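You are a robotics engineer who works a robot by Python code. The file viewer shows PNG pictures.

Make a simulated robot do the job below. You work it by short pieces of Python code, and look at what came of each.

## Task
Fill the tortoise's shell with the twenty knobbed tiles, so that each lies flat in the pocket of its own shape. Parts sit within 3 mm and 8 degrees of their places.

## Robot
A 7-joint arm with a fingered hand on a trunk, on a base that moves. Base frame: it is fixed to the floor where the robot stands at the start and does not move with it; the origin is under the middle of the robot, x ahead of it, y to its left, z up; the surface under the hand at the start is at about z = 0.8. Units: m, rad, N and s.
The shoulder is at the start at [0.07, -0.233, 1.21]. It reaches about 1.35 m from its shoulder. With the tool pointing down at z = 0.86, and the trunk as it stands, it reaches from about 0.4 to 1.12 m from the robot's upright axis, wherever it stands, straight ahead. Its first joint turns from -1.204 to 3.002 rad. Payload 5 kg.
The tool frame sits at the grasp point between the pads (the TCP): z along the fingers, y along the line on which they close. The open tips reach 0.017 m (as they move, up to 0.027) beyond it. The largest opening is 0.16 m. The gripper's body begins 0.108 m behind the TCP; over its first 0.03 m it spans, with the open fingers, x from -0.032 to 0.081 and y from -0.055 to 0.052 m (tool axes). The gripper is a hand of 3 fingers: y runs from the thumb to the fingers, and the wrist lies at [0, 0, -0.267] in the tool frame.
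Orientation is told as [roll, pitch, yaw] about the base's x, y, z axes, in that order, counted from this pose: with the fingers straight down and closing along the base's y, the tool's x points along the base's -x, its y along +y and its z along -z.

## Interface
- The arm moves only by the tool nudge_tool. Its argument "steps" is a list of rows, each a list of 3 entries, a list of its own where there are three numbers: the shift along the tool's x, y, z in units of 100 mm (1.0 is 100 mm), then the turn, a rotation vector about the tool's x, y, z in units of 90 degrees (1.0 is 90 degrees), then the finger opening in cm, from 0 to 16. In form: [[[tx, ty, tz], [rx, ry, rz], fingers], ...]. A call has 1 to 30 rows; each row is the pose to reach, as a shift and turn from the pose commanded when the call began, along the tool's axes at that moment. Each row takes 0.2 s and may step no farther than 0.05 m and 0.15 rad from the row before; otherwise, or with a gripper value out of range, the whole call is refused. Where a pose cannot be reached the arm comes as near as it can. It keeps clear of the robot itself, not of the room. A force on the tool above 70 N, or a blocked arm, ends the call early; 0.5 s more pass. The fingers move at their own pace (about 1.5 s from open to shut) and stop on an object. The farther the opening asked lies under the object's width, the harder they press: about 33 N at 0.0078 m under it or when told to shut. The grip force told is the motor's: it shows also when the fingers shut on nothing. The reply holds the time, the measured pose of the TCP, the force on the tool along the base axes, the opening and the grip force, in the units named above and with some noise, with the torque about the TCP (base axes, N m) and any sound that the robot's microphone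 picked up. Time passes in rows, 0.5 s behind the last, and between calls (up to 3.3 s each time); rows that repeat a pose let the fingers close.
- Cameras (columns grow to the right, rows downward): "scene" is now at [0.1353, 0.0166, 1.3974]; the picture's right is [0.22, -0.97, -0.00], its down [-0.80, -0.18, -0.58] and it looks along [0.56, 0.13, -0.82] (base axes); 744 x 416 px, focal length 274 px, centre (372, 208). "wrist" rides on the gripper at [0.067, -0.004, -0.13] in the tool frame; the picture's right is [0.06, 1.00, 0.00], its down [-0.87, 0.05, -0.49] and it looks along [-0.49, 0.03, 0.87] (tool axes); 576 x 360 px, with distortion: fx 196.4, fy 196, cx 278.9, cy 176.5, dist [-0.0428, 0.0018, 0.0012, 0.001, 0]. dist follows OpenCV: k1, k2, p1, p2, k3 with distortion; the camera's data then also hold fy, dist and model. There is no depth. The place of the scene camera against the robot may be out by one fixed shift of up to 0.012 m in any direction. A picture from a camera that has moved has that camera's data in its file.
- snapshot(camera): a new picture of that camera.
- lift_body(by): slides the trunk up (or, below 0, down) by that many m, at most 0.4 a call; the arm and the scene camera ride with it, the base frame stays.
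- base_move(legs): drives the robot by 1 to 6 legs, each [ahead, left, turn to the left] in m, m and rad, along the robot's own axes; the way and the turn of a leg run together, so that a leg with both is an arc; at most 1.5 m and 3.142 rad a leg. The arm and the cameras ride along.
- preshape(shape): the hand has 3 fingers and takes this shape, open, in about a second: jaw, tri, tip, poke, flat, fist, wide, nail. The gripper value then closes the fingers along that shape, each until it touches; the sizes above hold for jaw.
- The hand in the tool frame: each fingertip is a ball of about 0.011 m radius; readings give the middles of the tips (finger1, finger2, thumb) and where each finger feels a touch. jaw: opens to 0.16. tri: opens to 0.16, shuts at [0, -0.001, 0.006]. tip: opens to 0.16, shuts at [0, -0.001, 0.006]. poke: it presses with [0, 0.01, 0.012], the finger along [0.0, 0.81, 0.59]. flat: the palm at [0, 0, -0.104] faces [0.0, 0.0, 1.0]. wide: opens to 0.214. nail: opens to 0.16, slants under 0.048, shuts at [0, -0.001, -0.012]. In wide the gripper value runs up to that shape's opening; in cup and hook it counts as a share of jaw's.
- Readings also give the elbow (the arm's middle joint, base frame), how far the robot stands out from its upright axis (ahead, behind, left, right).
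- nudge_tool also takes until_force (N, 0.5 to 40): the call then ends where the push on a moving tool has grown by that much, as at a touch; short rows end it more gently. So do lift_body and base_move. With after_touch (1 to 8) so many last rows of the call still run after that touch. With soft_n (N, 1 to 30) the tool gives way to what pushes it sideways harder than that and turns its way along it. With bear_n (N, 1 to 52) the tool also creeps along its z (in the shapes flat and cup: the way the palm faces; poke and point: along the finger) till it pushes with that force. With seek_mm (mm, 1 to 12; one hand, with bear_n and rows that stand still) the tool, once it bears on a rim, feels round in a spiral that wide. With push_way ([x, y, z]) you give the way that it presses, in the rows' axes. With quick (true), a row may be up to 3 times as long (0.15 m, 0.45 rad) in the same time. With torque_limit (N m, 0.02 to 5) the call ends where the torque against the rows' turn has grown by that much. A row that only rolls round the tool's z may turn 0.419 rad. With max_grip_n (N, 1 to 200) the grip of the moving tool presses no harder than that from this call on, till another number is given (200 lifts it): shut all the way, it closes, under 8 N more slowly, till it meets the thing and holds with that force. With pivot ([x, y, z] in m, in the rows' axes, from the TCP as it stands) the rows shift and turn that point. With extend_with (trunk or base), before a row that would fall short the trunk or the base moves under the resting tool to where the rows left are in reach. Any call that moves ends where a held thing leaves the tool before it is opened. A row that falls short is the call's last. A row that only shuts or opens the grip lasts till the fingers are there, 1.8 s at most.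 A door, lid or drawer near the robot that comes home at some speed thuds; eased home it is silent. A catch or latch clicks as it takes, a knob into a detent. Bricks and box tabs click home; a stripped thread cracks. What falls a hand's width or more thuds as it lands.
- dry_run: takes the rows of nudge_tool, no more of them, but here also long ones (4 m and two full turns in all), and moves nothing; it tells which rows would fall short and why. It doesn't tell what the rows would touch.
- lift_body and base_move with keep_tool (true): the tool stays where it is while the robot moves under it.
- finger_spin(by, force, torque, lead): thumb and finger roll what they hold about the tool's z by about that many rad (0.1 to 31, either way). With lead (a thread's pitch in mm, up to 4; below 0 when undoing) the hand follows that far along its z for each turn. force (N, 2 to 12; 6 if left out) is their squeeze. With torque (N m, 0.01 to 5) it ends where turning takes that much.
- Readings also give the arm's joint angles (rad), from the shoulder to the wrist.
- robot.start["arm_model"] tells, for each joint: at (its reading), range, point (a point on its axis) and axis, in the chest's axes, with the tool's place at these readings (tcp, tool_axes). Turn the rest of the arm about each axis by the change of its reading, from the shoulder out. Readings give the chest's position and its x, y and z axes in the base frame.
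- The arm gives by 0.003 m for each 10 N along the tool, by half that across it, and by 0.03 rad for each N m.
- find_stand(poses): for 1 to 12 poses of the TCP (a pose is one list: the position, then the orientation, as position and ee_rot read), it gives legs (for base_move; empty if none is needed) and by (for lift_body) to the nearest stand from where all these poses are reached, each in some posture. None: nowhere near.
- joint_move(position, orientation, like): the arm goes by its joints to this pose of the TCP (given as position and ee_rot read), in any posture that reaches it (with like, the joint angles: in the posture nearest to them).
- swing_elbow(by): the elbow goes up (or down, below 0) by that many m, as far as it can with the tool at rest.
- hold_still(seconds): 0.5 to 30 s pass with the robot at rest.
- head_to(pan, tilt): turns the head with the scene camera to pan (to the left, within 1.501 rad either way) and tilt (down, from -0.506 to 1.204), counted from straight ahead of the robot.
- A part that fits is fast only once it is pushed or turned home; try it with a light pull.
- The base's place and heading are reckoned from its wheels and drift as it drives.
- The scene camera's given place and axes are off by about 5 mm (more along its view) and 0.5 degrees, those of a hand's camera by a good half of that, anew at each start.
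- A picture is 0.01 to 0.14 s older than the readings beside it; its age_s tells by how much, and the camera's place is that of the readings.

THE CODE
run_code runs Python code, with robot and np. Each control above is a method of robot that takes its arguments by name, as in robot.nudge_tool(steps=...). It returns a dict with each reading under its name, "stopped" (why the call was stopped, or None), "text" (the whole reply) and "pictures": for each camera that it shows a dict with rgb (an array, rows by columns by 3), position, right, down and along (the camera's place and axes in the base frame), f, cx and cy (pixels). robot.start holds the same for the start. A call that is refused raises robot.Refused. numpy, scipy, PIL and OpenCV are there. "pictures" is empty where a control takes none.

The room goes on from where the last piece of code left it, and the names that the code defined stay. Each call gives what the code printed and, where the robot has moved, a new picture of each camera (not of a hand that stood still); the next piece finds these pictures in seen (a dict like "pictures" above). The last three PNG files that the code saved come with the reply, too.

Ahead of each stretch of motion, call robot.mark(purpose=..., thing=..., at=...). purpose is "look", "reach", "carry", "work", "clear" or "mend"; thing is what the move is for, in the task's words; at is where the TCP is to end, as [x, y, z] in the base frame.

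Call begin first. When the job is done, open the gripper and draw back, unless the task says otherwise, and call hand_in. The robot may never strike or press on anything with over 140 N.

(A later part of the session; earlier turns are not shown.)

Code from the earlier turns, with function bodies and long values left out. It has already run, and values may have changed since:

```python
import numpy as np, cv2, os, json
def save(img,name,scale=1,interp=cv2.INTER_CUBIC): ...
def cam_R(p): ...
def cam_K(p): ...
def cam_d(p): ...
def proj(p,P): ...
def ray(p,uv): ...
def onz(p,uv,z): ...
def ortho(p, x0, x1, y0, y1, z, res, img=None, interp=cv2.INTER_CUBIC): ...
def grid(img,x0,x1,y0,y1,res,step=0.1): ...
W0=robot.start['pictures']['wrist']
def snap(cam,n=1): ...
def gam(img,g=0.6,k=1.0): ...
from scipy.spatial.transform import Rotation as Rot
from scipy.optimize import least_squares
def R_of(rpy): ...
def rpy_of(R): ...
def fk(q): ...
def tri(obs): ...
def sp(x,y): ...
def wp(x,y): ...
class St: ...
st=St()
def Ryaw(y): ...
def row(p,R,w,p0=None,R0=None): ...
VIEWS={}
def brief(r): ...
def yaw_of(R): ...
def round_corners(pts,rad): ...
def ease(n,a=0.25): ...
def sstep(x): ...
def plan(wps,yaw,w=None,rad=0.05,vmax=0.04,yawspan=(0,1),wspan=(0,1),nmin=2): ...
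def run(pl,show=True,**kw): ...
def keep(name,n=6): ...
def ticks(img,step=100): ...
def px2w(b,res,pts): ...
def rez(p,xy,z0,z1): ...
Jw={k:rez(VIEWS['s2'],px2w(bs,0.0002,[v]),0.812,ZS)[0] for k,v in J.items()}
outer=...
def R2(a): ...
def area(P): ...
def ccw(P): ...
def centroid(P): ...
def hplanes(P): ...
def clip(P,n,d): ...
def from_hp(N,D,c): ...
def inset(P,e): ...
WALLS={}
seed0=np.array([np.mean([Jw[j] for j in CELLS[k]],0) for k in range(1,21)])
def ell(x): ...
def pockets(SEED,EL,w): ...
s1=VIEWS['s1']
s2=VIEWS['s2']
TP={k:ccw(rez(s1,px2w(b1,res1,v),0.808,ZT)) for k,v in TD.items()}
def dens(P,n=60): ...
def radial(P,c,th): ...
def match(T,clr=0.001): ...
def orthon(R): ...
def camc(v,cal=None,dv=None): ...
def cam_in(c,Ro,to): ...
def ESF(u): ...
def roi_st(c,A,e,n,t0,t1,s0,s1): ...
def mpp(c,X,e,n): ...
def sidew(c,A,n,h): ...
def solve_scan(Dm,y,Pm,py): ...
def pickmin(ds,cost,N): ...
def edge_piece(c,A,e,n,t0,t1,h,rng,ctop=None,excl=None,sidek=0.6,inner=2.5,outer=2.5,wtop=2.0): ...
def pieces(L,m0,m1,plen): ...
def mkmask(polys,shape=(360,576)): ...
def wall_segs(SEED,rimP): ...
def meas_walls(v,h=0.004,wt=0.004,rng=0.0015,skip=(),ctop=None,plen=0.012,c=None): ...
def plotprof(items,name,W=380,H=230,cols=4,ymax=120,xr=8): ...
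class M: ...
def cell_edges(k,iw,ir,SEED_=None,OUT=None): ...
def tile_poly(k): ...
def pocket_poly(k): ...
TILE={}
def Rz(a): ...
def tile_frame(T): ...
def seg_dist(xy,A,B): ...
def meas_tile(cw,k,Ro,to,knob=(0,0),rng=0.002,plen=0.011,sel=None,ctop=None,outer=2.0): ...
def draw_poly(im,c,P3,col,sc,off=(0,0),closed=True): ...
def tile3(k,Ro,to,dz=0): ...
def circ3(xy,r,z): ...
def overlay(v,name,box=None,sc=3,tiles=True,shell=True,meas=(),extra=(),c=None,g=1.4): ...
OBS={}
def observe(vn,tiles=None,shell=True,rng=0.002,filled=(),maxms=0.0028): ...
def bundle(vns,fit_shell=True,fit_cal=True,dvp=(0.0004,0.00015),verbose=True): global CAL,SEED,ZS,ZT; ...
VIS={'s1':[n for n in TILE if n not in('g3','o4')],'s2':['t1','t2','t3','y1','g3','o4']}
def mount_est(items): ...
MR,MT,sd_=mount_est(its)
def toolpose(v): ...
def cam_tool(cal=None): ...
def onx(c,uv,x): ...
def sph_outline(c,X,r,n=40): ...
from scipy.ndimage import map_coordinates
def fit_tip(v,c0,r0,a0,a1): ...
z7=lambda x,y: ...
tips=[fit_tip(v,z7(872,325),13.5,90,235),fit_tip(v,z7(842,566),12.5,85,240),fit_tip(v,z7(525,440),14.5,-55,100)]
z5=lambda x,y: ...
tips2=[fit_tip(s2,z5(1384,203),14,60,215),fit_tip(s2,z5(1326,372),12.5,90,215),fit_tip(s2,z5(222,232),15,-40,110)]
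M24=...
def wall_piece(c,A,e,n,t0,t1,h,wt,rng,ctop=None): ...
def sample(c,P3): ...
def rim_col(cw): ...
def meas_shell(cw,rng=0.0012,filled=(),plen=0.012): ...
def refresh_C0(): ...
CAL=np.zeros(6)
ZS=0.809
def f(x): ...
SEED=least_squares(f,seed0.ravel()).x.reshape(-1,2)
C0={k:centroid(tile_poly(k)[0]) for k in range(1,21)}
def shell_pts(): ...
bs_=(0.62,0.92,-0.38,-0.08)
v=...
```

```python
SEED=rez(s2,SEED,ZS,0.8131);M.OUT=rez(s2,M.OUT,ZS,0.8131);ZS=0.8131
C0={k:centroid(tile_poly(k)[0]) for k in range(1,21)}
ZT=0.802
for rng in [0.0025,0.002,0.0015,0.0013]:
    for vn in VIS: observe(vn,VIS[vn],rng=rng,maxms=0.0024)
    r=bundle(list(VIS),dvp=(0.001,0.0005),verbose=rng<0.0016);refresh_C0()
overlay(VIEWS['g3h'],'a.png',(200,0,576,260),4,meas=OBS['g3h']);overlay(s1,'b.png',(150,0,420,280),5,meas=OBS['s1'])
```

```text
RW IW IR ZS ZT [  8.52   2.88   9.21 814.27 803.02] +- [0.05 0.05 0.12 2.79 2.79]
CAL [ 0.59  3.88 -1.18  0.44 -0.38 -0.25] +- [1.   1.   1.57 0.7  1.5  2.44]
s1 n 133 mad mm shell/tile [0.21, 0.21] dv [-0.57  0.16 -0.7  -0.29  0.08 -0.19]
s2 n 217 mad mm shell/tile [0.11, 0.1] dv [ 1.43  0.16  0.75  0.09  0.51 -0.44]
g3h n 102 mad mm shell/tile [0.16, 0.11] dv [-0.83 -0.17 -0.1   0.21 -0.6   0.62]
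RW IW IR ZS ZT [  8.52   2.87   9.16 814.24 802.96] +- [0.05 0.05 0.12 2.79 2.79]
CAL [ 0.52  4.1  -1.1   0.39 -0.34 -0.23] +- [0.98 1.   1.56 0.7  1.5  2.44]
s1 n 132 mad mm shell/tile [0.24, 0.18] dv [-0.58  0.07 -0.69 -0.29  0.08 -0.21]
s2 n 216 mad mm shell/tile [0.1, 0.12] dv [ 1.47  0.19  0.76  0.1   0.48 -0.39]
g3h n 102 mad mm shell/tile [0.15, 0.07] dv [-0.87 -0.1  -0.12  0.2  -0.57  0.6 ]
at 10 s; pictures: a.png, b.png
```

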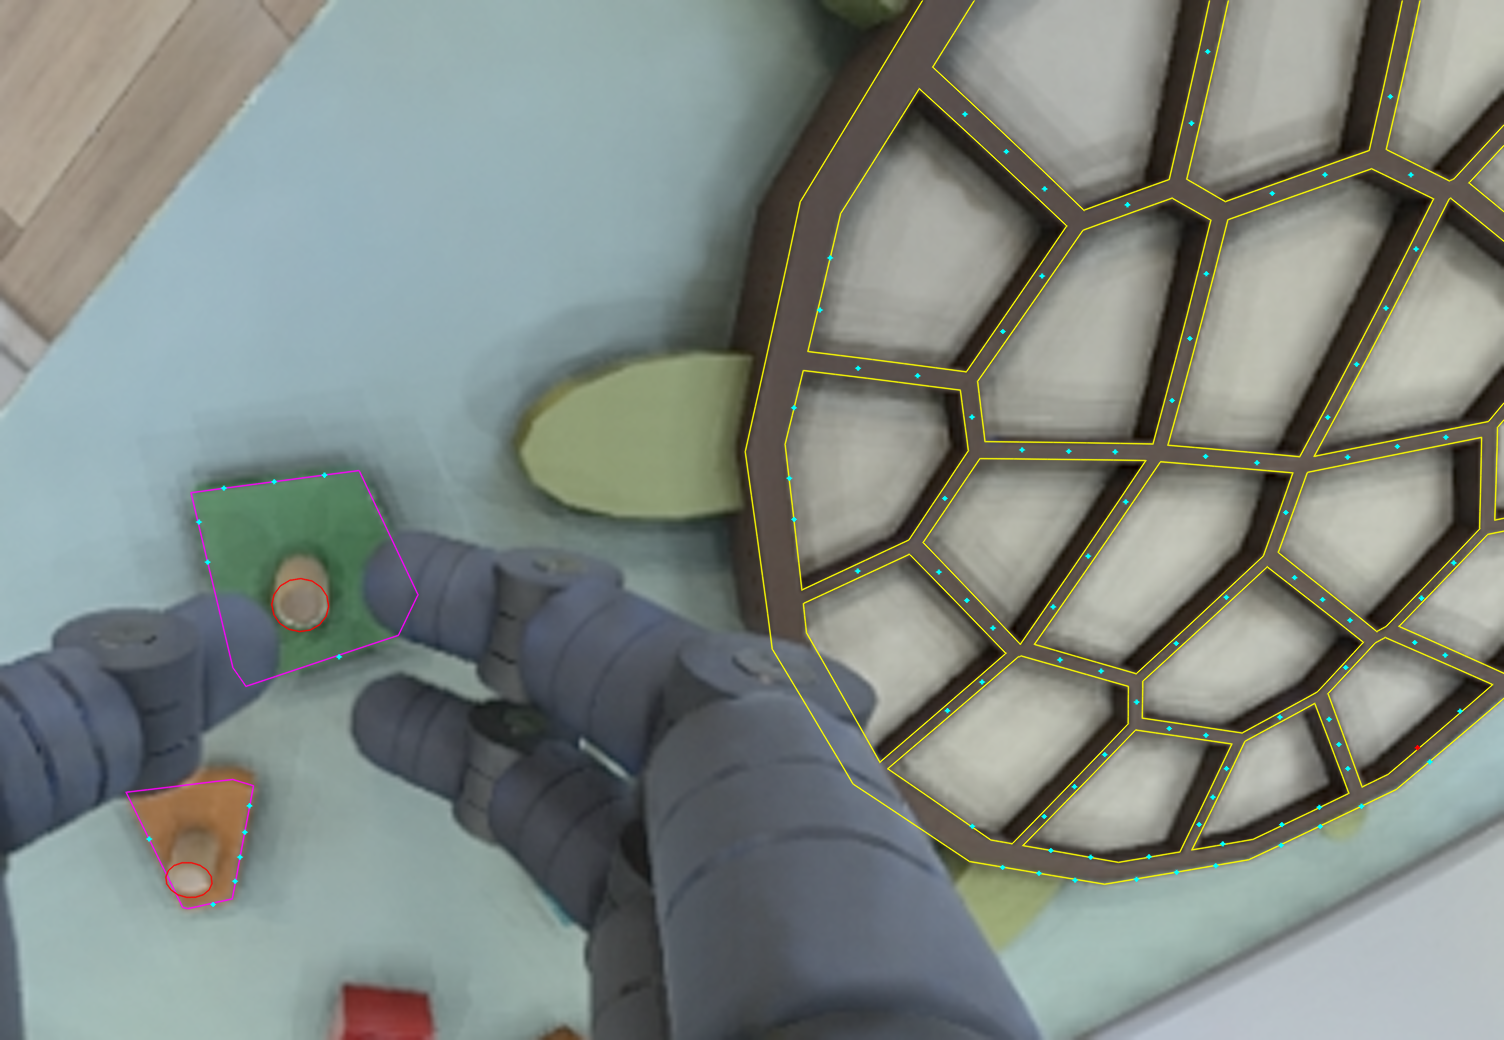

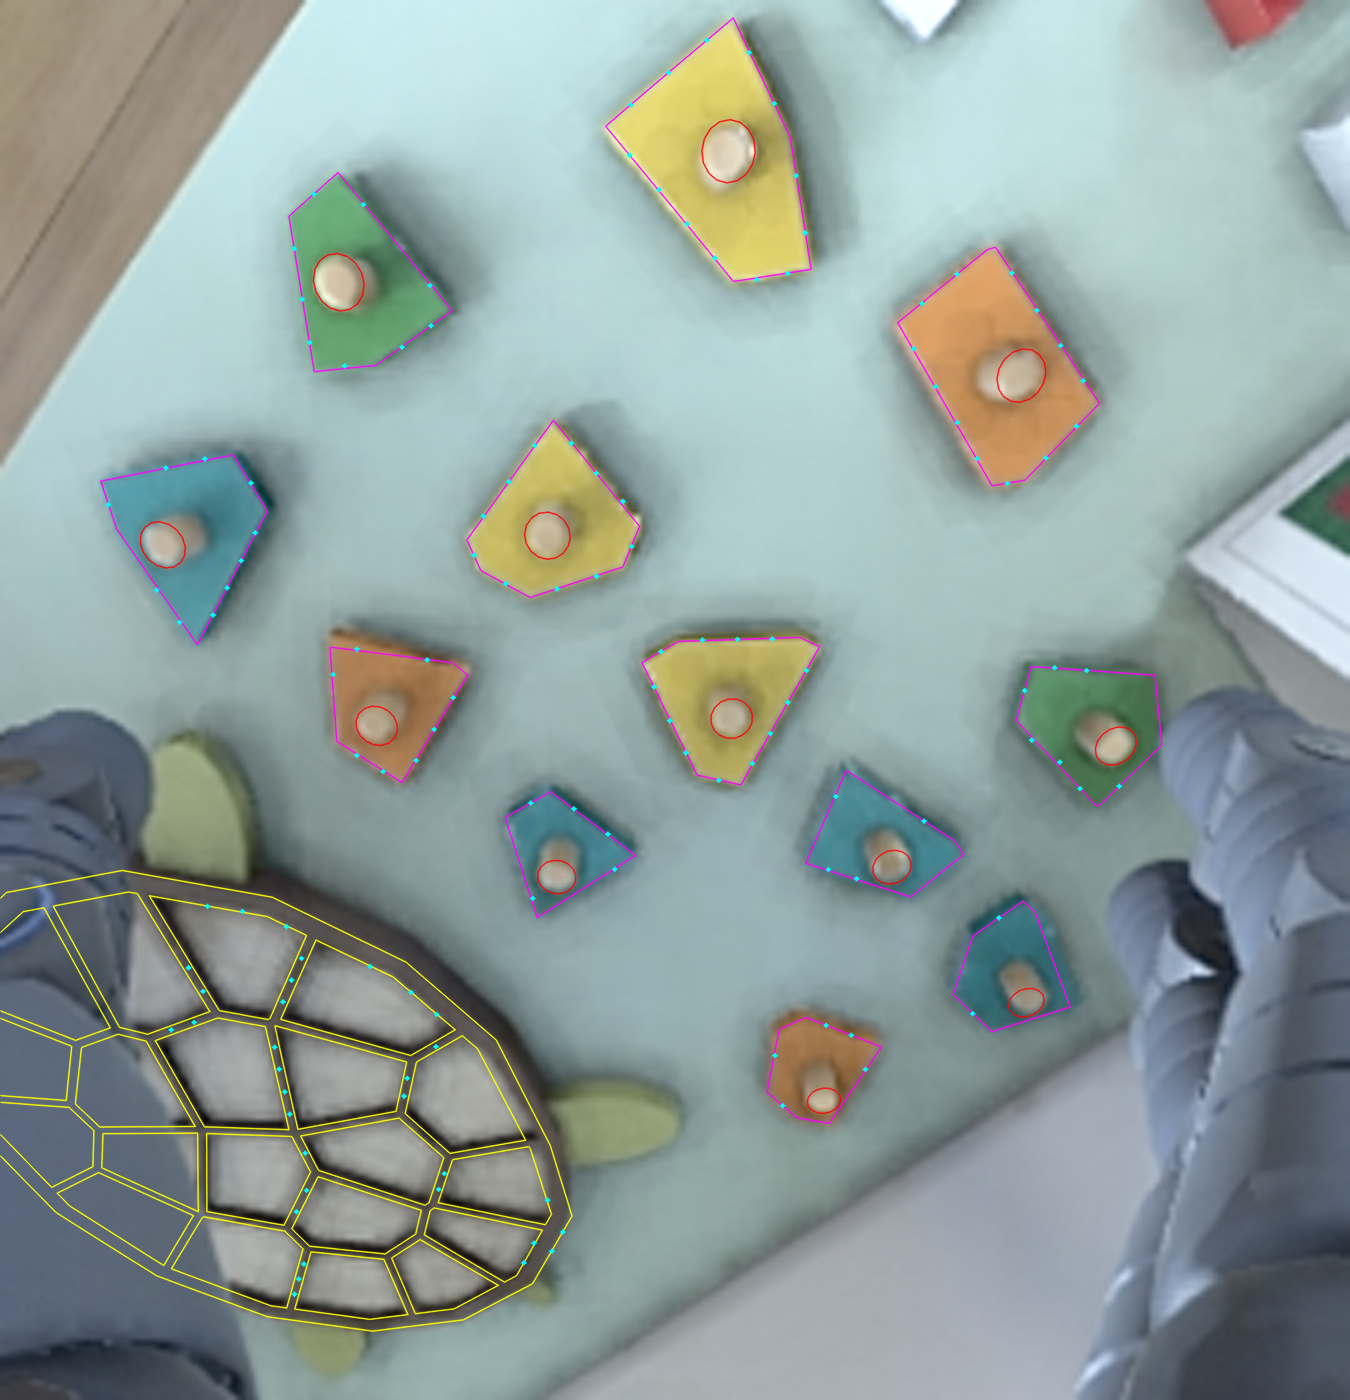

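```python
raw_s2=dict(s2);raw_s2['dv']=np.zeros(6)
uvo=proj(camc(raw_s2,np.zeros(6)),np.c_[ccw(outer),np.full(16,0.809)])
print(((onz(camc(s2),uvo,ZS)[:,:2]-M.OUT)*1000).round(1))
M.OUT=onz(camc(s2),uvo,ZS)[:,:2];refresh_C0()
for rng in [0.0016,0.0013]:
    for vn in VIS: observe(vn,VIS[vn],rng=rng,maxms=0.0024)
    r=bundle(list(VIS),dvp=(0.001,0.0005),verbose=rng<0.0015);refresh_C0()
overlay(s2,'a.png',(160,0,400,240),6,meas=OBS['s2'])
```

```text
[[-2.   0.5]
 [ 2.2 -2. ]
 [-2.9  3.8]
 [ 5.   1.9]
 [ 0.3 -1.4]
 [ 1.1 -1.3]
 [ 0.3  0.3]
 [ 0.5 -1.5]
 [-0.3 -0.8]
 [-0.1  0.3]
 [ 1.2  0.9]
 [-0.5  1.1]
 [-1.2  0.6]
 [-1.7  0.1]
 [-0.3 -1.4]
 [-1.   0.2]]
RW IW IR ZS ZT [  8.57   2.89   9.19 814.2  802.99] +- [0.05 0.05 0.12 2.79 2.79]
CAL [ 0.61  4.17 -1.02  0.17 -0.3  -0.21] +- [0.98 1.   1.56 0.7  1.49 2.44]
s1 n 137 mad mm shell/tile [0.27, 0.18] dv [-0.56  0.03 -0.74 -0.31  0.09 -0.19]
s2 n 216 mad mm shell/tile [0.11, 0.12] dv [ 1.43  0.27  0.8   0.14  0.45 -0.44]
g3h n 103 mad mm shell/tile [0.13, 0.07] dv [-0.84 -0.13 -0.1   0.17 -0.55  0.62]
at 10 s; pictures: a.png
```

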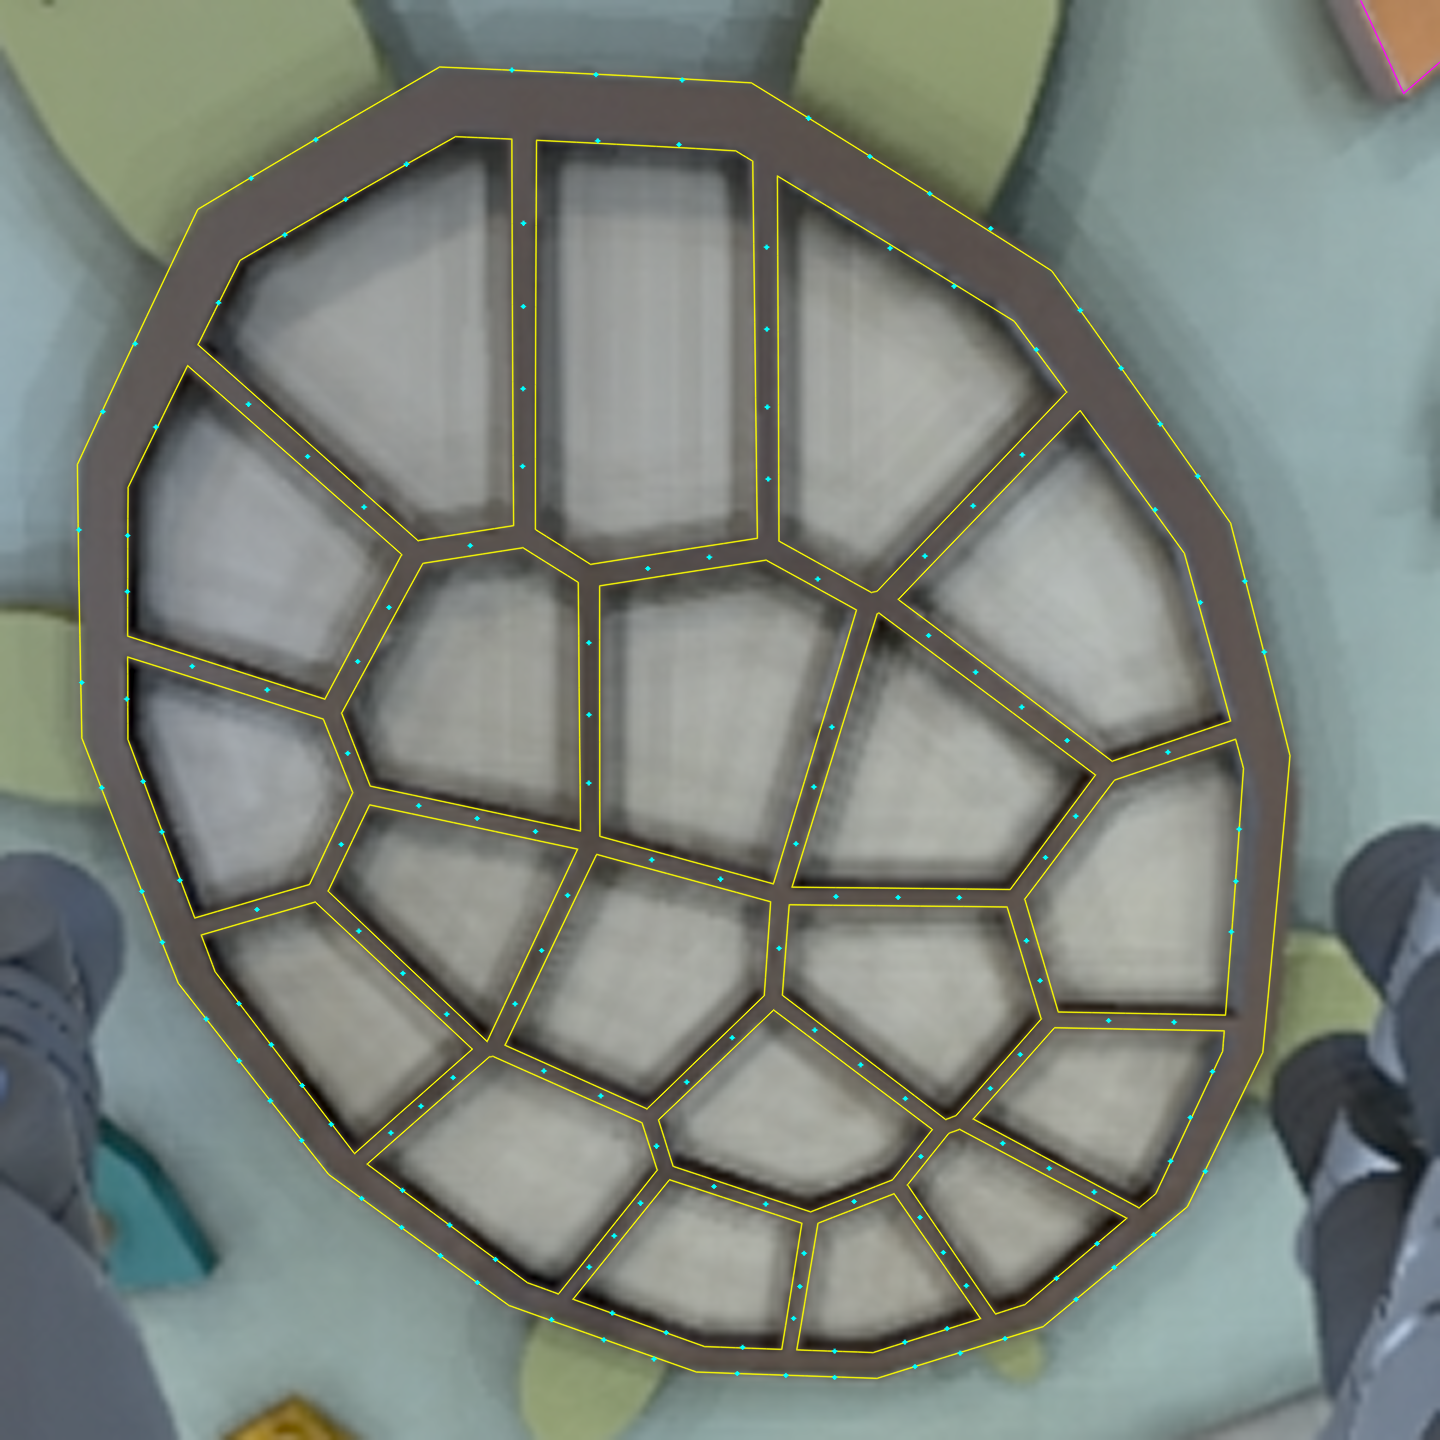

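```python
GP=np.array([0.0030,0.0052,0.004])   # where the knob is to stand, in the camera-derived tool frame
v=VIEWS['g3h'];Rc,tc=toolpose(camc(v));T=TILE['g3']
d=np.r_[T['xy'],0]-(tc+Rc@GP);d[2]=0;print('shift',d*1000,'ctf',tc,'cmd',st.p)
tgt=st.p+d;OFF=tc-st.p
pl=[(np.r_[st.p[:2]+d[:2]*f_,z],st.yaw,2.4) for f_,z in [(0.6,0.853),(1,0.846),(1,0.839),(1,0.833),(1,0.828),(1,0.825),(1,0.823)]]
pl+=[(np.r_[tgt[:2],z],st.yaw,2.4) for z in np.arange(0.822,0.8115,-0.001)]
robot.mark(purpose='reach',thing='knob of the green tile',at=[float(tgt[0]),float(tgt[1]),0.819])
r=run(pl,until_force=2.5);print(r['text'])
p=keep('g3t',8);print(toolpose(p)[1])
overlay(p,'a.png',(180,80,400,240),7,True,False,g=1.7)
```

```text
shift [ 3.19607566 -8.6886624   0.        ] ctf [ 0.78207363 -0.44075248  0.85851065] cmd [ 0.78291843 -0.44206817  0.858     ]
stopped: stopped in row 7: the force on the tool changed by as much as was asked; the commanded pose now lies on the row's line, as far along as the tool got | clock: 11.9 | position: [0.7864, -0.4499, 0.8275] | ee_rot: [0.004, 0.005, -0.094] | wrist_force: [-0.1, -0.1, -0.4] | width: 0.0244 | grasp_force: 0.0 | joint angles: [1.957, 0.885, -2.213, 1.665, -1.213, 0.208, 0.834] | elbow: [0.4273, -0.6489, 1.3295]
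clock: 11.9
position: [0.7864, -0.4499, 0.8275]
ee_rot: [0.004, 0.005, -0.094]
wrist_force: [-0.1, -0.1, -0.4]
moment: [0.01, -0.02, 0.01]
width: 0.0244
grasp_force: 0.0
shape: tri
fingertips: [[0.0148, 0.0235, 0.0058], [-0.0149, 0.0223, 0.0058], [0.0, -0.024, 0.0055]]
joint angles: [1.957, 0.885, -2.213, 1.665, -1.213, 0.208, 0.834]
elbow: [0.4273, -0.6489, 1.3295]
joints allow a turn about the tool's z of: [2.094, -3.84]
trunk travel left (down, up): [-0.601, 0.339]
robot x, y, heading: [0.0035, -0.0002, -0.003]
stands out: [0.847, 0.28, 0.28, 0.755]
chest position: [0.0051, -0.0056, 1.2082]
chest axes: [[1.0, 0.0, -0.0045], [0.0, 1.0, 0.005], [0.0045, -0.005, 1.0]]
head pan, tilt: [0.227, 0.953]
stopped in row 7: the force on the tool changed by as much as was asked; the commanded pose now lies on the row's line, as far along as the tool got
[ 0.78573658 -0.44991351  0.82657362]
at 12 s; pictures: scene, wrist, a.png
```

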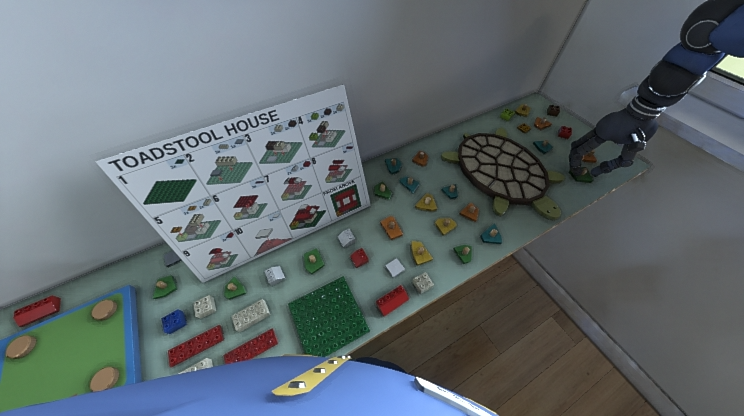

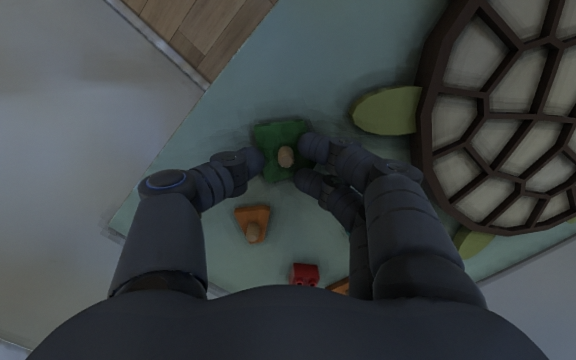

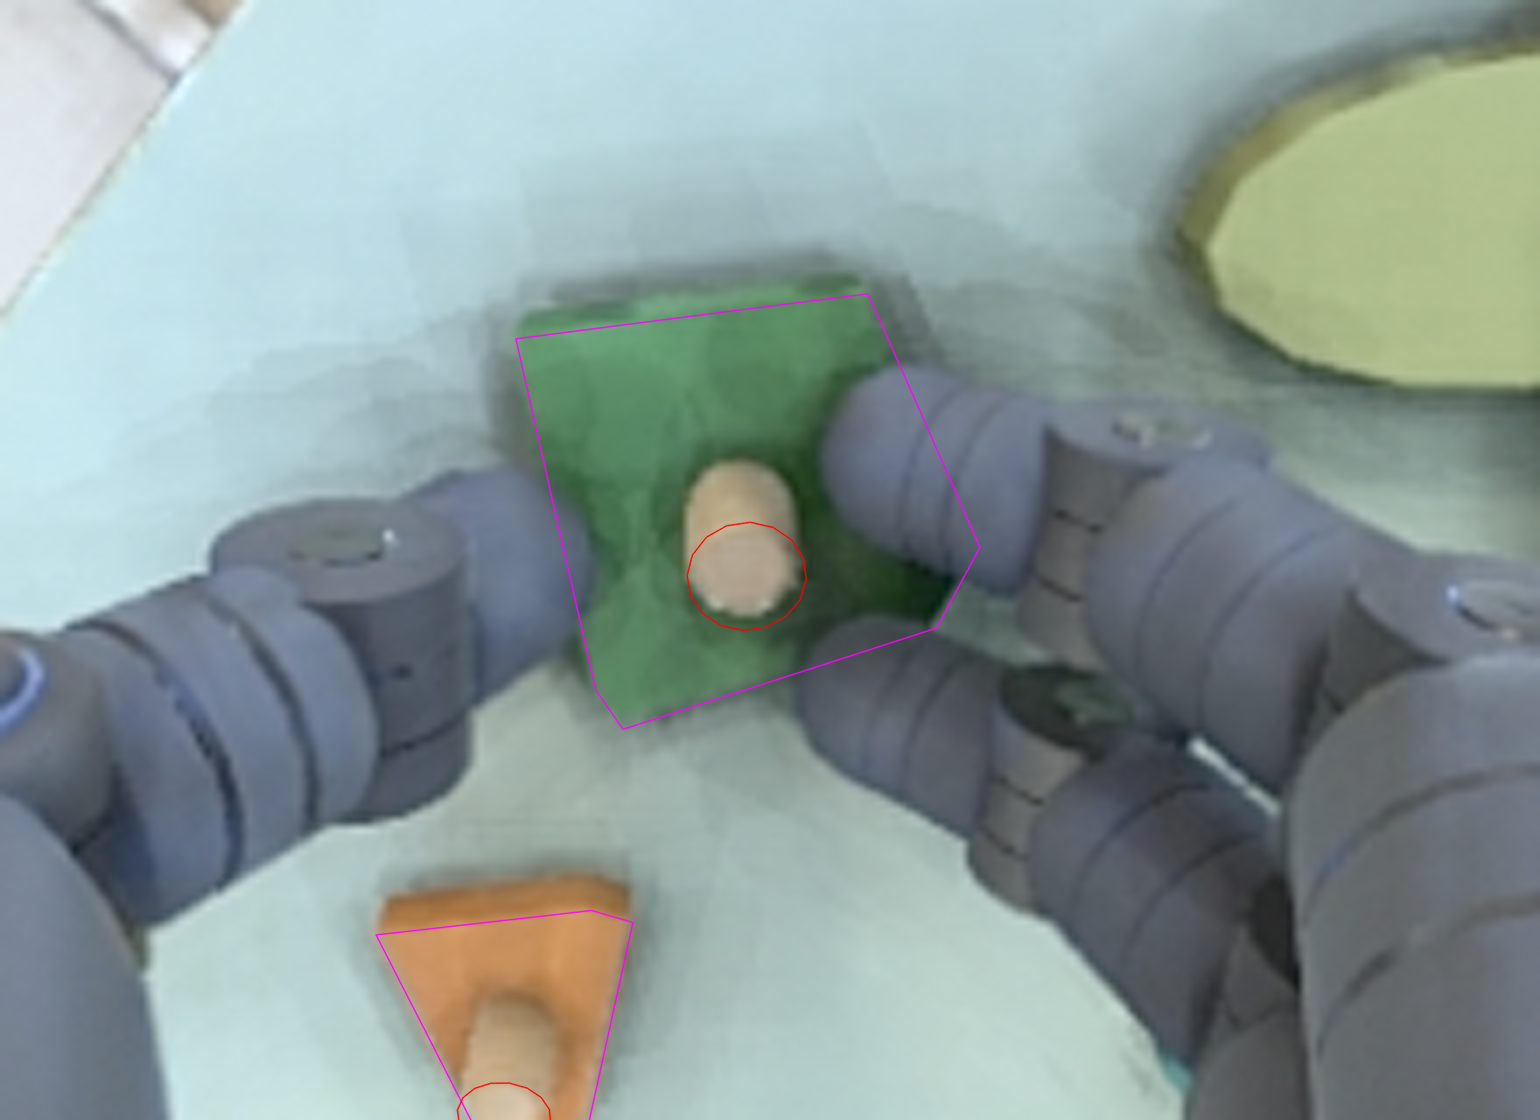

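```python
v=VIEWS['g3t'];z7=lambda x,y:(180+(x+.5)/7-.5,80+(y+.5)/7-.5)
tips3=[fit_tip(v,z7(915,457),13.3,90,235),fit_tip(v,z7(885,703),12.5,85,240),fit_tip(v,z7(492,572),14.5,-55,100)]
ct0=cam_tool(np.zeros(6))
for dz in [0,0.003,0.006]:
  for tp_,vv in ((tips3,v),(tips2,s2)):
    for (x,e),f_ in zip(tp_,vv['read']['fingertips']):
        d=ray(ct0,x[:2]);X=MT+d*(f_[2]+dz-MT[2])/d[2];print(dz,round(e,2),'center',(X*1000).round(1),'told',np.array(f_)*1000,'diff',((X-f_)*1000).round(1),'r',round(np.sin(x[2])*np.linalg.norm(X-MT)*1000,2))
S=seen['scene'];print(S['position'])
Sb,_,_=snap('scene',6)
save(gam(Sb['rgb'][130:200,545:635],0.7,1.5),'a.png',14)
```

```text
0 0.12 center [18.  22.3  5.8] told [14.8 23.5  5.8] diff [ 3.2 -1.2  0. ] r 9.51
0 0.14 center [-11.3  22.5   5.8] told [-14.9  22.3   5.8] diff [3.6 0.2 0. ] r 9.62
0 0.75 center [  2.  -22.2   5.5] told [  0.  -24.    5.5] diff [2.  1.8 0. ] r 11.49
0 0.12 center [18.5 87.   5.7] told [14.7 89.9  5.7] diff [ 3.8 -2.9  0. ] r 9.62
0 0.06 center [-10.9  87.7   5.7] told [-14.7  89.7   5.7] diff [ 3.8 -2.   0. ] r 9.96
0 0.1 center [  2.5 -86.7   4.8] told [  0.3 -91.1   4.8] diff [ 2.2  4.4 -0. ] r 11.48
0.003 0.12 center [16.9 22.9  8.8] told [14.8 23.5  5.8] diff [ 2.1 -0.6  3. ] r 9.72
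0.003 0.14 center [-13.   23.    8.8] told [-14.9  22.3   5.8] diff [1.9 0.7 3. ] r 9.83
0.003 0.75 center [  0.5 -22.6   8.5] told [  0.  -24.    5.5] diff [0.5 1.4 3. ] r 11.74
0.003 0.12 center [17.4 89.   8.7] told [14.7 89.9  5.7] diff [ 2.7 -0.9  3. ] r 9.83
0.003 0.06 center [-12.6  89.7   8.7] told [-14.7  89.7   5.7] diff [2.1 0.  3. ] r 10.18
0.003 0.1 center [  1.1 -88.5   7.8] told [  0.3 -91.1   4.8] diff [0.8 2.6 3. ] r 11.73
0.006 0.12 center [15.9 23.5 11.8] told [14.8 23.5  5.8] diff [ 1.1 -0.   6. ] r 9.93
0.006 0.14 center [-14.7  23.6  11.8] told [-14.9  22.3   5.8] diff [0.2 1.3 6. ] r 10.04
0.006 0.75 center [ -0.9 -23.1  11.5] told [  0.  -24.    5.5] diff [-0.9  0.9  6. ] r 12.0
0.006 0.12 center [16.4 90.9 11.7] told [14.7 89.9  5.7] diff [1.7 1.  6. ] r 10.04
0.006 0.06 center [-14.3  91.8  11.7] told [-14.7  89.7   5.7] diff [0.4 2.1 6. ] r 10.4
0.006 0.1 center [ -0.3 -90.4  10.8] told [  0.3 -91.1   4.8] diff [-0.6  0.7  6. ] r 11.99
[0.1357 0.0113 1.3963]
at 12 s; pictures: a.png
```

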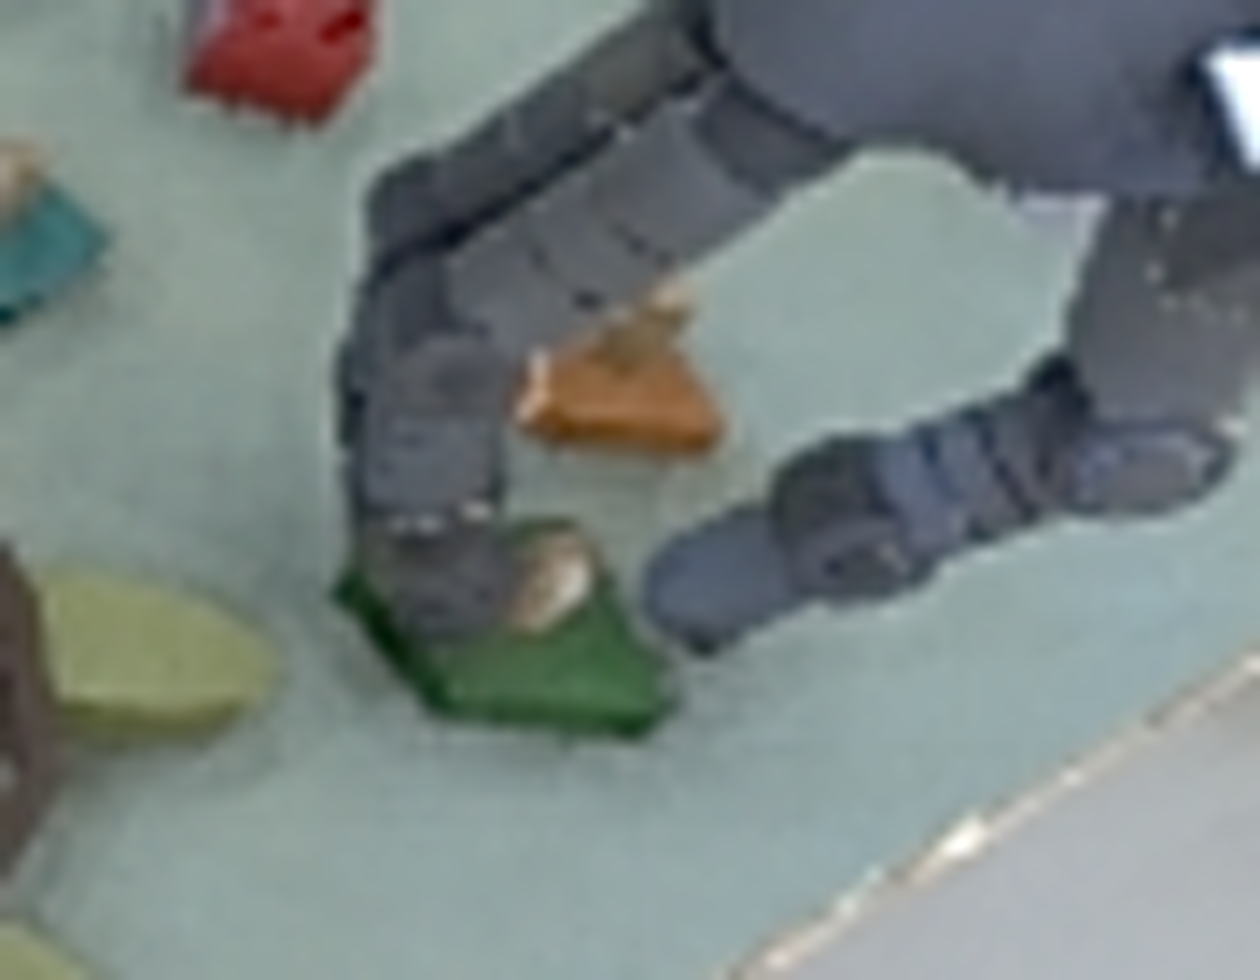

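```python
TIPOBS=[(x[:2],np.array(f_)) for tp_,vv in ((tips3[:2],VIEWS['g3t']),(tips2,s2)) for (x,e),f_ in zip(tp_,vv['read']['fingertips'])]
v=VIEWS['g3t'];xt,e=fit_tip(v,z7(484,578),15.5,-20,105);print(xt,e);TIPOBS.append((xt[:2],np.array(v['read']['fingertips'][2])))
def tipres(cal):
    c=cam_tool(cal);return np.concatenate([(proj(c,X)-uv)*0.78 for uv,X in TIPOBS])
r=least_squares(lambda t:tipres(np.r_[CAL[:3],t]),np.zeros(3),x_scale=0.001);print(r.x*1000,r.fun.round(1));TIPT=r.x
import inspect
def shift_world(dz):
    global ZS,ZT
    ZS+=dz;ZT+=dz
# tie the mount translation to the fingertip fit inside the bundle
_src=r'''
def bundle(vns,fit_shell=True,fit_cal=True,dvp=(0.001,0.0005),verbose=True):
    global SEED,ZS,ZT,CAL
    obs=[(i,m) for i,vn in enumerate(vns) for m in OBS[vn]]
    tn=sorted({m['obj'] for _,m in obs if m['obj']!='shell'});ti={n:i for i,n in enumerate(tn)}
    vi=np.array([i for i,_ in obs]);uv=np.array([m['uv'] for _,m in obs]);sd=np.array([np.hypot(m['sd'],0.00008) for _,m in obs])
    rc=np.c_[cv2.undistortPointsIter(uv.reshape(-1,1,2),cam_K(W0),cam_d(W0),None,None,(3,50,1e-9)).reshape(-1,2),np.ones(len(uv))]
    isT=np.array([m['obj']!='shell' for _,m in obs]);tix=np.array([ti.get(m['obj'],0) for _,m in obs]);isW=np.array([m['lab'][0]=='w' for _,m in obs])
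    la=np.array([m['lab'][1]-(m['lab'][0]=='w') for _,m in obs]);lb=np.array([m['lab'][2]-1 if m['lab'][0]=='w' else 0 for _,m in obs]);isIn=np.array([m['kind']=='in' for _,m in obs])
    c0=np.array([C0[TILE[n]['k']] for n in tn]) if tn else np.zeros((1,2))
    Rg=np.array([orthon(cam_R(VIEWS[n])) for n in vns]);pg=np.array([VIEWS[n]['position'] for n in vns])
    tp0=np.array([np.r_[TILE[n].get('xy0',TILE[n]['xy']),TILE[n].get('th0',TILE[n]['th'])] for n in tn]).ravel()
    x0=np.r_[SEED.ravel(),M.OUT.ravel(),M.RW,M.IW,M.IR,ZS,ZT,CAL,tp0,np.concatenate([VIEWS[n].get('dv',np.zeros(6)) for n in vns])];nt=len(tn)
    xp=x0.copy();xp[77:83]=0 if fit_cal else CAL;xp[83+3*nt:]=0
    sp_=np.r_[np.full(72,0.004),0.002,0.002,0.002,0.01,0.01,[0.005]*3,[0.003,0.003,0.006],np.tile([0.01,0.01,0.2],nt),np.concatenate([VIEWS[n].get('dvp',np.repeat(dvp,3)) for n in vns])]
    free=np.ones(len(x0),bool)
    if not fit_shell: free[:77]=False
    if not fit_cal: free[77:83]=False
    nob=len(sd);sd=np.r_[sd,np.full(2*len(TIPOBS),0.0007)];cache={}
    def res(x):
        S=x[:40].reshape(-1,2);O=x[40:72].reshape(-1,2);RW,IW,IR,zs,zt=x[72:77];tp=x[83:83+3*nt].reshape(-1,3) if nt else np.zeros((1,3));dv=x[83+3*nt:].reshape(-1,6)+x[77:83]
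        R=Rot.from_rotvec(dv[:,:3]).as_matrix()@Rg;pc=pg+np.einsum('vji,vj->vi',Rg,dv[:,3:])
        d=np.einsum('nj,nji->ni',rc,R[vi]);z=np.where(isT,zt,zs);X=pc[vi,:2]+d[:,:2]*((z-pc[vi,2])/d[:,2])[:,None]
        q=X-tp[tix,:2];cs,sn=np.cos(tp[tix,2]),np.sin(tp[tix,2]);Xt=np.c_[cs*q[:,0]+sn*q[:,1],-sn*q[:,0]+cs*q[:,1]]+c0[tix];X=np.where(isT[:,None],Xt,X)
        nw=S[lb]-S[la];nw/=np.linalg.norm(nw,axis=1,keepdims=True)+1e-12;rw=((X-(S[la]+S[lb])/2)*nw).sum(1)+isT*IW
        N,D=hplanes(O);k=np.minimum(la,15);rr=(X*N[k]).sum(1)-D[k]+np.where(isT,IR,isIn*RW)
        key=tuple(x[77:83])
        if key not in cache: cache[key]=tipres(x[77:83])/1000
        return np.r_[np.where(isW,rw,rr),cache[key]]
    x=x0.copy()
    for it in range(8):
        r=res(x)/sd;w=1/(1+(r/2.0)**2) if it>0 else 1/(1+(r/6)**2)
        w[nob:]=1
        if it in (0,1,4):
            Jm=np.zeros((len(r),free.sum()))
            for c_,j in enumerate(np.where(free)[0]): xx=x.copy();xx[j]+=1e-6;Jm[:,c_]=(res(xx)/sd-r)/1e-6
        H=Jm.T@(Jm*w[:,None])+np.diag(1/sp_[free]**2);g=Jm.T@(w*r)+(x-xp)[free]/sp_[free]**2
        x[free]-=np.linalg.solve(H,g)
    r=res(x)[:nob];sg=np.zeros(len(x));sg[free]=np.sqrt(np.diag(np.linalg.inv(H)))
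    SEED=x[:40].reshape(-1,2).copy();M.OUT=x[40:72].reshape(-1,2).copy();M.RW,M.IW,M.IR,ZS,ZT=x[72:77];CAL=x[77:83].copy()
    for n,t in zip(tn,x[83:83+3*nt].reshape(-1,3)):
        if 'xy0' in TILE[n]: TILE[n]['xy0']=t[:2].copy();TILE[n]['th0']=t[2]
        else: TILE[n]['xy']=t[:2].copy();TILE[n]['th']=t[2]
    for n,d in zip(vns,x[83+3*nt:].reshape(-1,6)): VIEWS[n]['dv']=d.copy()
    for (i,m),ri,s in zip(obs,r,sd): m['res']=ri;m['ok']=abs(ri)<3*s
    if verbose:
        print('RW IW IR ZS ZT',(x[72:77]*1000).round(2),'+-',(sg[72:77]*1000).round(2));print('CAL',(CAL*1000).round(2),'+-',(sg[77:83]*1000).round(2))
        for i,n in enumerate(vns):
            print(n,'n',(vi==i).sum(),'mad mm shell/tile',[round(float(np.median(np.abs(r[(vi==i)&(isT==b)])))*1480,2) if ((vi==i)&(isT==b)).any() else None for b in (0,1)],'dv',(VIEWS[n]['dv']*1000).round(2))
    refresh_C0()
    return r
'''
exec(_src)
M.KH=0.016;M.KR=0.0063
v=VIEWS['g3t']
M24=mkmask([np.array([(0,360),(23,358),(107,300),(122,255),(138,205),(137,182),(148,170),(180,169),(209,162),(211,155),(230,150),(250,146),(260,150),(265,161),(261,172),(248,180),(247,192),(228,198),(202,214),(208,262),(208,298),(290,283),(350,296),(350,235),(328,211),(318,199),(298,190),(293,180),(299,169),(308,167),(326,175),(324,165),(302,158),(297,146),(303,134),(312,131),(330,137),(350,136),(362,144),(385,158),(408,160),(425,170),(423,182),(452,230),(467,275),(490,309),(550,360)])])
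v['mask']=M24;VIS['g3t']=['g3','o4']
for it in range(3):
    if it>0:
        for vn in VIS: observe(vn,VIS[vn],rng=0.0015,maxms=0.0024)
    r=bundle(list(VIS)[:3] if it==0 else list(VIS),verbose=it==2)
print(tipres(CAL).round(1))
Rc,tc=toolpose(camc(v));T=TILE['g3'];print('ctf',tc,'knob in tool',Rc.T@(np.r_[T['xy'],ZT]-tc)*1000)
overlay(v,'a.png',(180,0,576,240),4,True,True,g=1.7,meas=OBS['g3t'])
```

```text
[2.48871500e+02 1.61859515e+02 7.73041174e-02] 0.5436796301034882
[-0.26171906  2.96078231 -4.34533328] [ 0.9  0.7 -0.2 -0.   0.   1.1 -0.5  0.1 -0.3 -0.7 -0.1 -1.3]
RW IW IR ZS ZT [  8.52   2.91   9.28 819.03 807.92] +- [0.05 0.05 0.12 0.73 0.74]
CAL [ 0.72  4.75 -2.84 -0.18  2.86 -4.36] +- [0.82 0.85 1.31 0.31 0.32 0.66]
s1 n 136 mad mm shell/tile [0.26, 0.17] dv [-0.43 -0.42 -0.56 -0.08  0.07  0.01]
s2 n 222 mad mm shell/tile [0.12, 0.11] dv [ 0.89  0.25  1.34 -0.1   0.41 -0.43]
g3h n 104 mad mm shell/tile [0.14, 0.09] dv [-1.11 -0.25  0.26 -0.11 -0.84  0.76]
g3t n 80 mad mm shell/tile [0.12, 0.2] dv [ 0.61  0.49 -0.75  0.27  0.28 -0.38]
[ 0.9  0.8 -0.2  0.   0.   1.  -0.4 -0.  -0.3 -0.4 -0.1 -1.1]
ctf [ 0.78630868 -0.45062258  0.83233283] knob in tool [ 3.5589352   5.60380059 24.44412568]
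at 12 s; pictures: a.png
```

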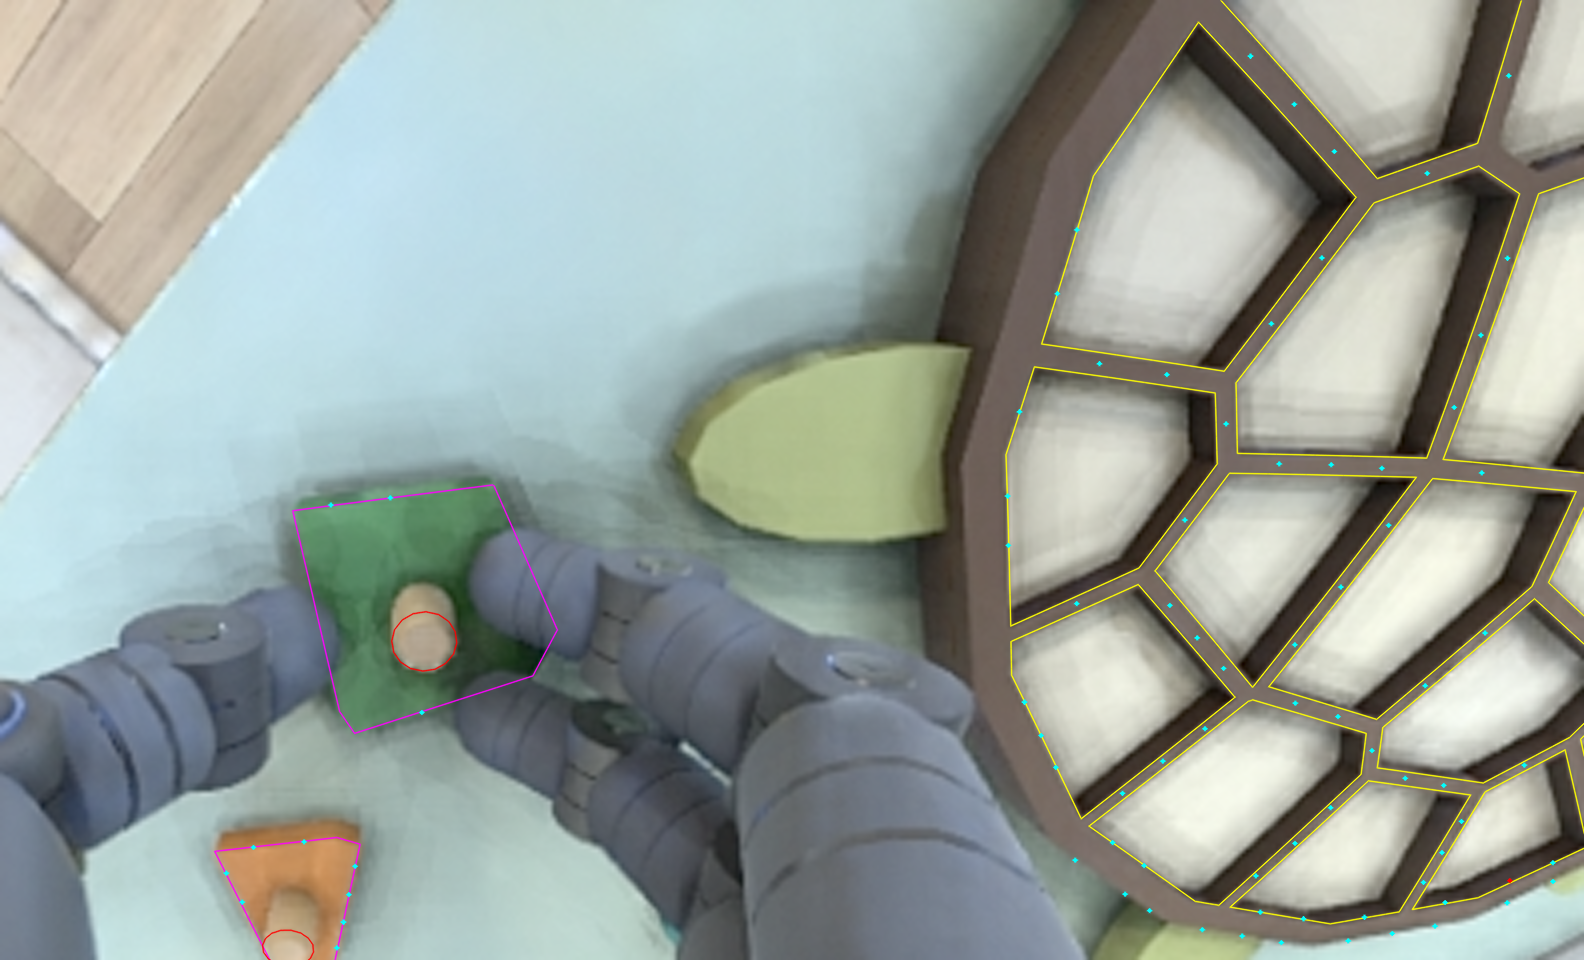

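```python
def truetool(v): return toolpose(camc(v,np.zeros(6)))
Rc,tc=truetool(v);kn=Rc.T@(np.r_[T['xy'],ZT]-tc);print('tool',tc,'knob in tool',kn*1000)
GP=np.array([0.0002,0.0050,0.0182])
d=Rc@(kn-GP);print(d*1000)
st.yaw=-0.1;st.R=Ryaw(st.yaw);st.p=tc-np.array([0,0,0.0008])
tgt=st.p+d
robot.mark(purpose='reach',thing='knob of the green tile',at=[round(float(x),4) for x in tgt])
r=run([(st.p+d*0.6,st.yaw,2.4),(tgt,st.yaw,2.4),(tgt,st.yaw,0.0)],max_grip_n=6);print(r['text'])
p=keep('g3g',8);print(truetool(p)[1])
overlay(p,'a.png',(180,80,400,240),7,True,False,g=1.7)
```

```text
tool [ 0.785879   -0.4497181   0.82708718] knob in tool [ 3.01962763  4.7259241  19.20954104]
[-2.83675086e+00  1.28298626e-03 -9.98715963e-01]
stopped: None | clock: 13.6 | position: [0.7833, -0.4486, 0.8272] | ee_rot: [0.006, 0.005, -0.094] | wrist_force: [-0.7, 0.9, 2.4] | width: 0.0059 | grasp_force: 2.7 | joint angles: [1.957, 0.89, -2.213, 1.672, -1.213, 0.204, 0.838] | elbow: [0.4282, -0.649, 1.332]
clock: 13.6
position: [0.7833, -0.4486, 0.8272]
ee_rot: [0.006, 0.005, -0.094]
wrist_force: [-0.7, 0.9, 2.4]
moment: [0.0, -0.01, 0.0]
width: 0.0059
grasp_force: 2.7
shape: tri
fingertips: [[0.0155, 0.01, 0.0061], [-0.0153, 0.0096, 0.0057], [-0.0009, -0.0196, 0.0052]]
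touch: [[0.0117, 0.0072, 0.0146], [-0.0157, 0.0073, 0.0174], -]
joint angles: [1.957, 0.89, -2.213, 1.672, -1.213, 0.204, 0.838]
elbow: [0.4282, -0.649, 1.332]
joints allow a turn about the tool's z of: [2.094, -3.84]
trunk travel left (down, up): [-0.601, 0.339]
robot x, y, heading: [0.0035, -0.0002, -0.003]
stands out: [0.844, 0.28, 0.28, 0.757]
chest position: [0.0049, -0.0053, 1.2083]
chest axes: [[1.0, 0.0, -0.0043], [0.0, 1.0, 0.0048], [0.0043, -0.0048, 1.0]]
head pan, tilt: [0.227, 0.953]
[ 0.78336321 -0.45087483  0.82754436]
at 14 s; pictures: scene, wrist, a.png
```

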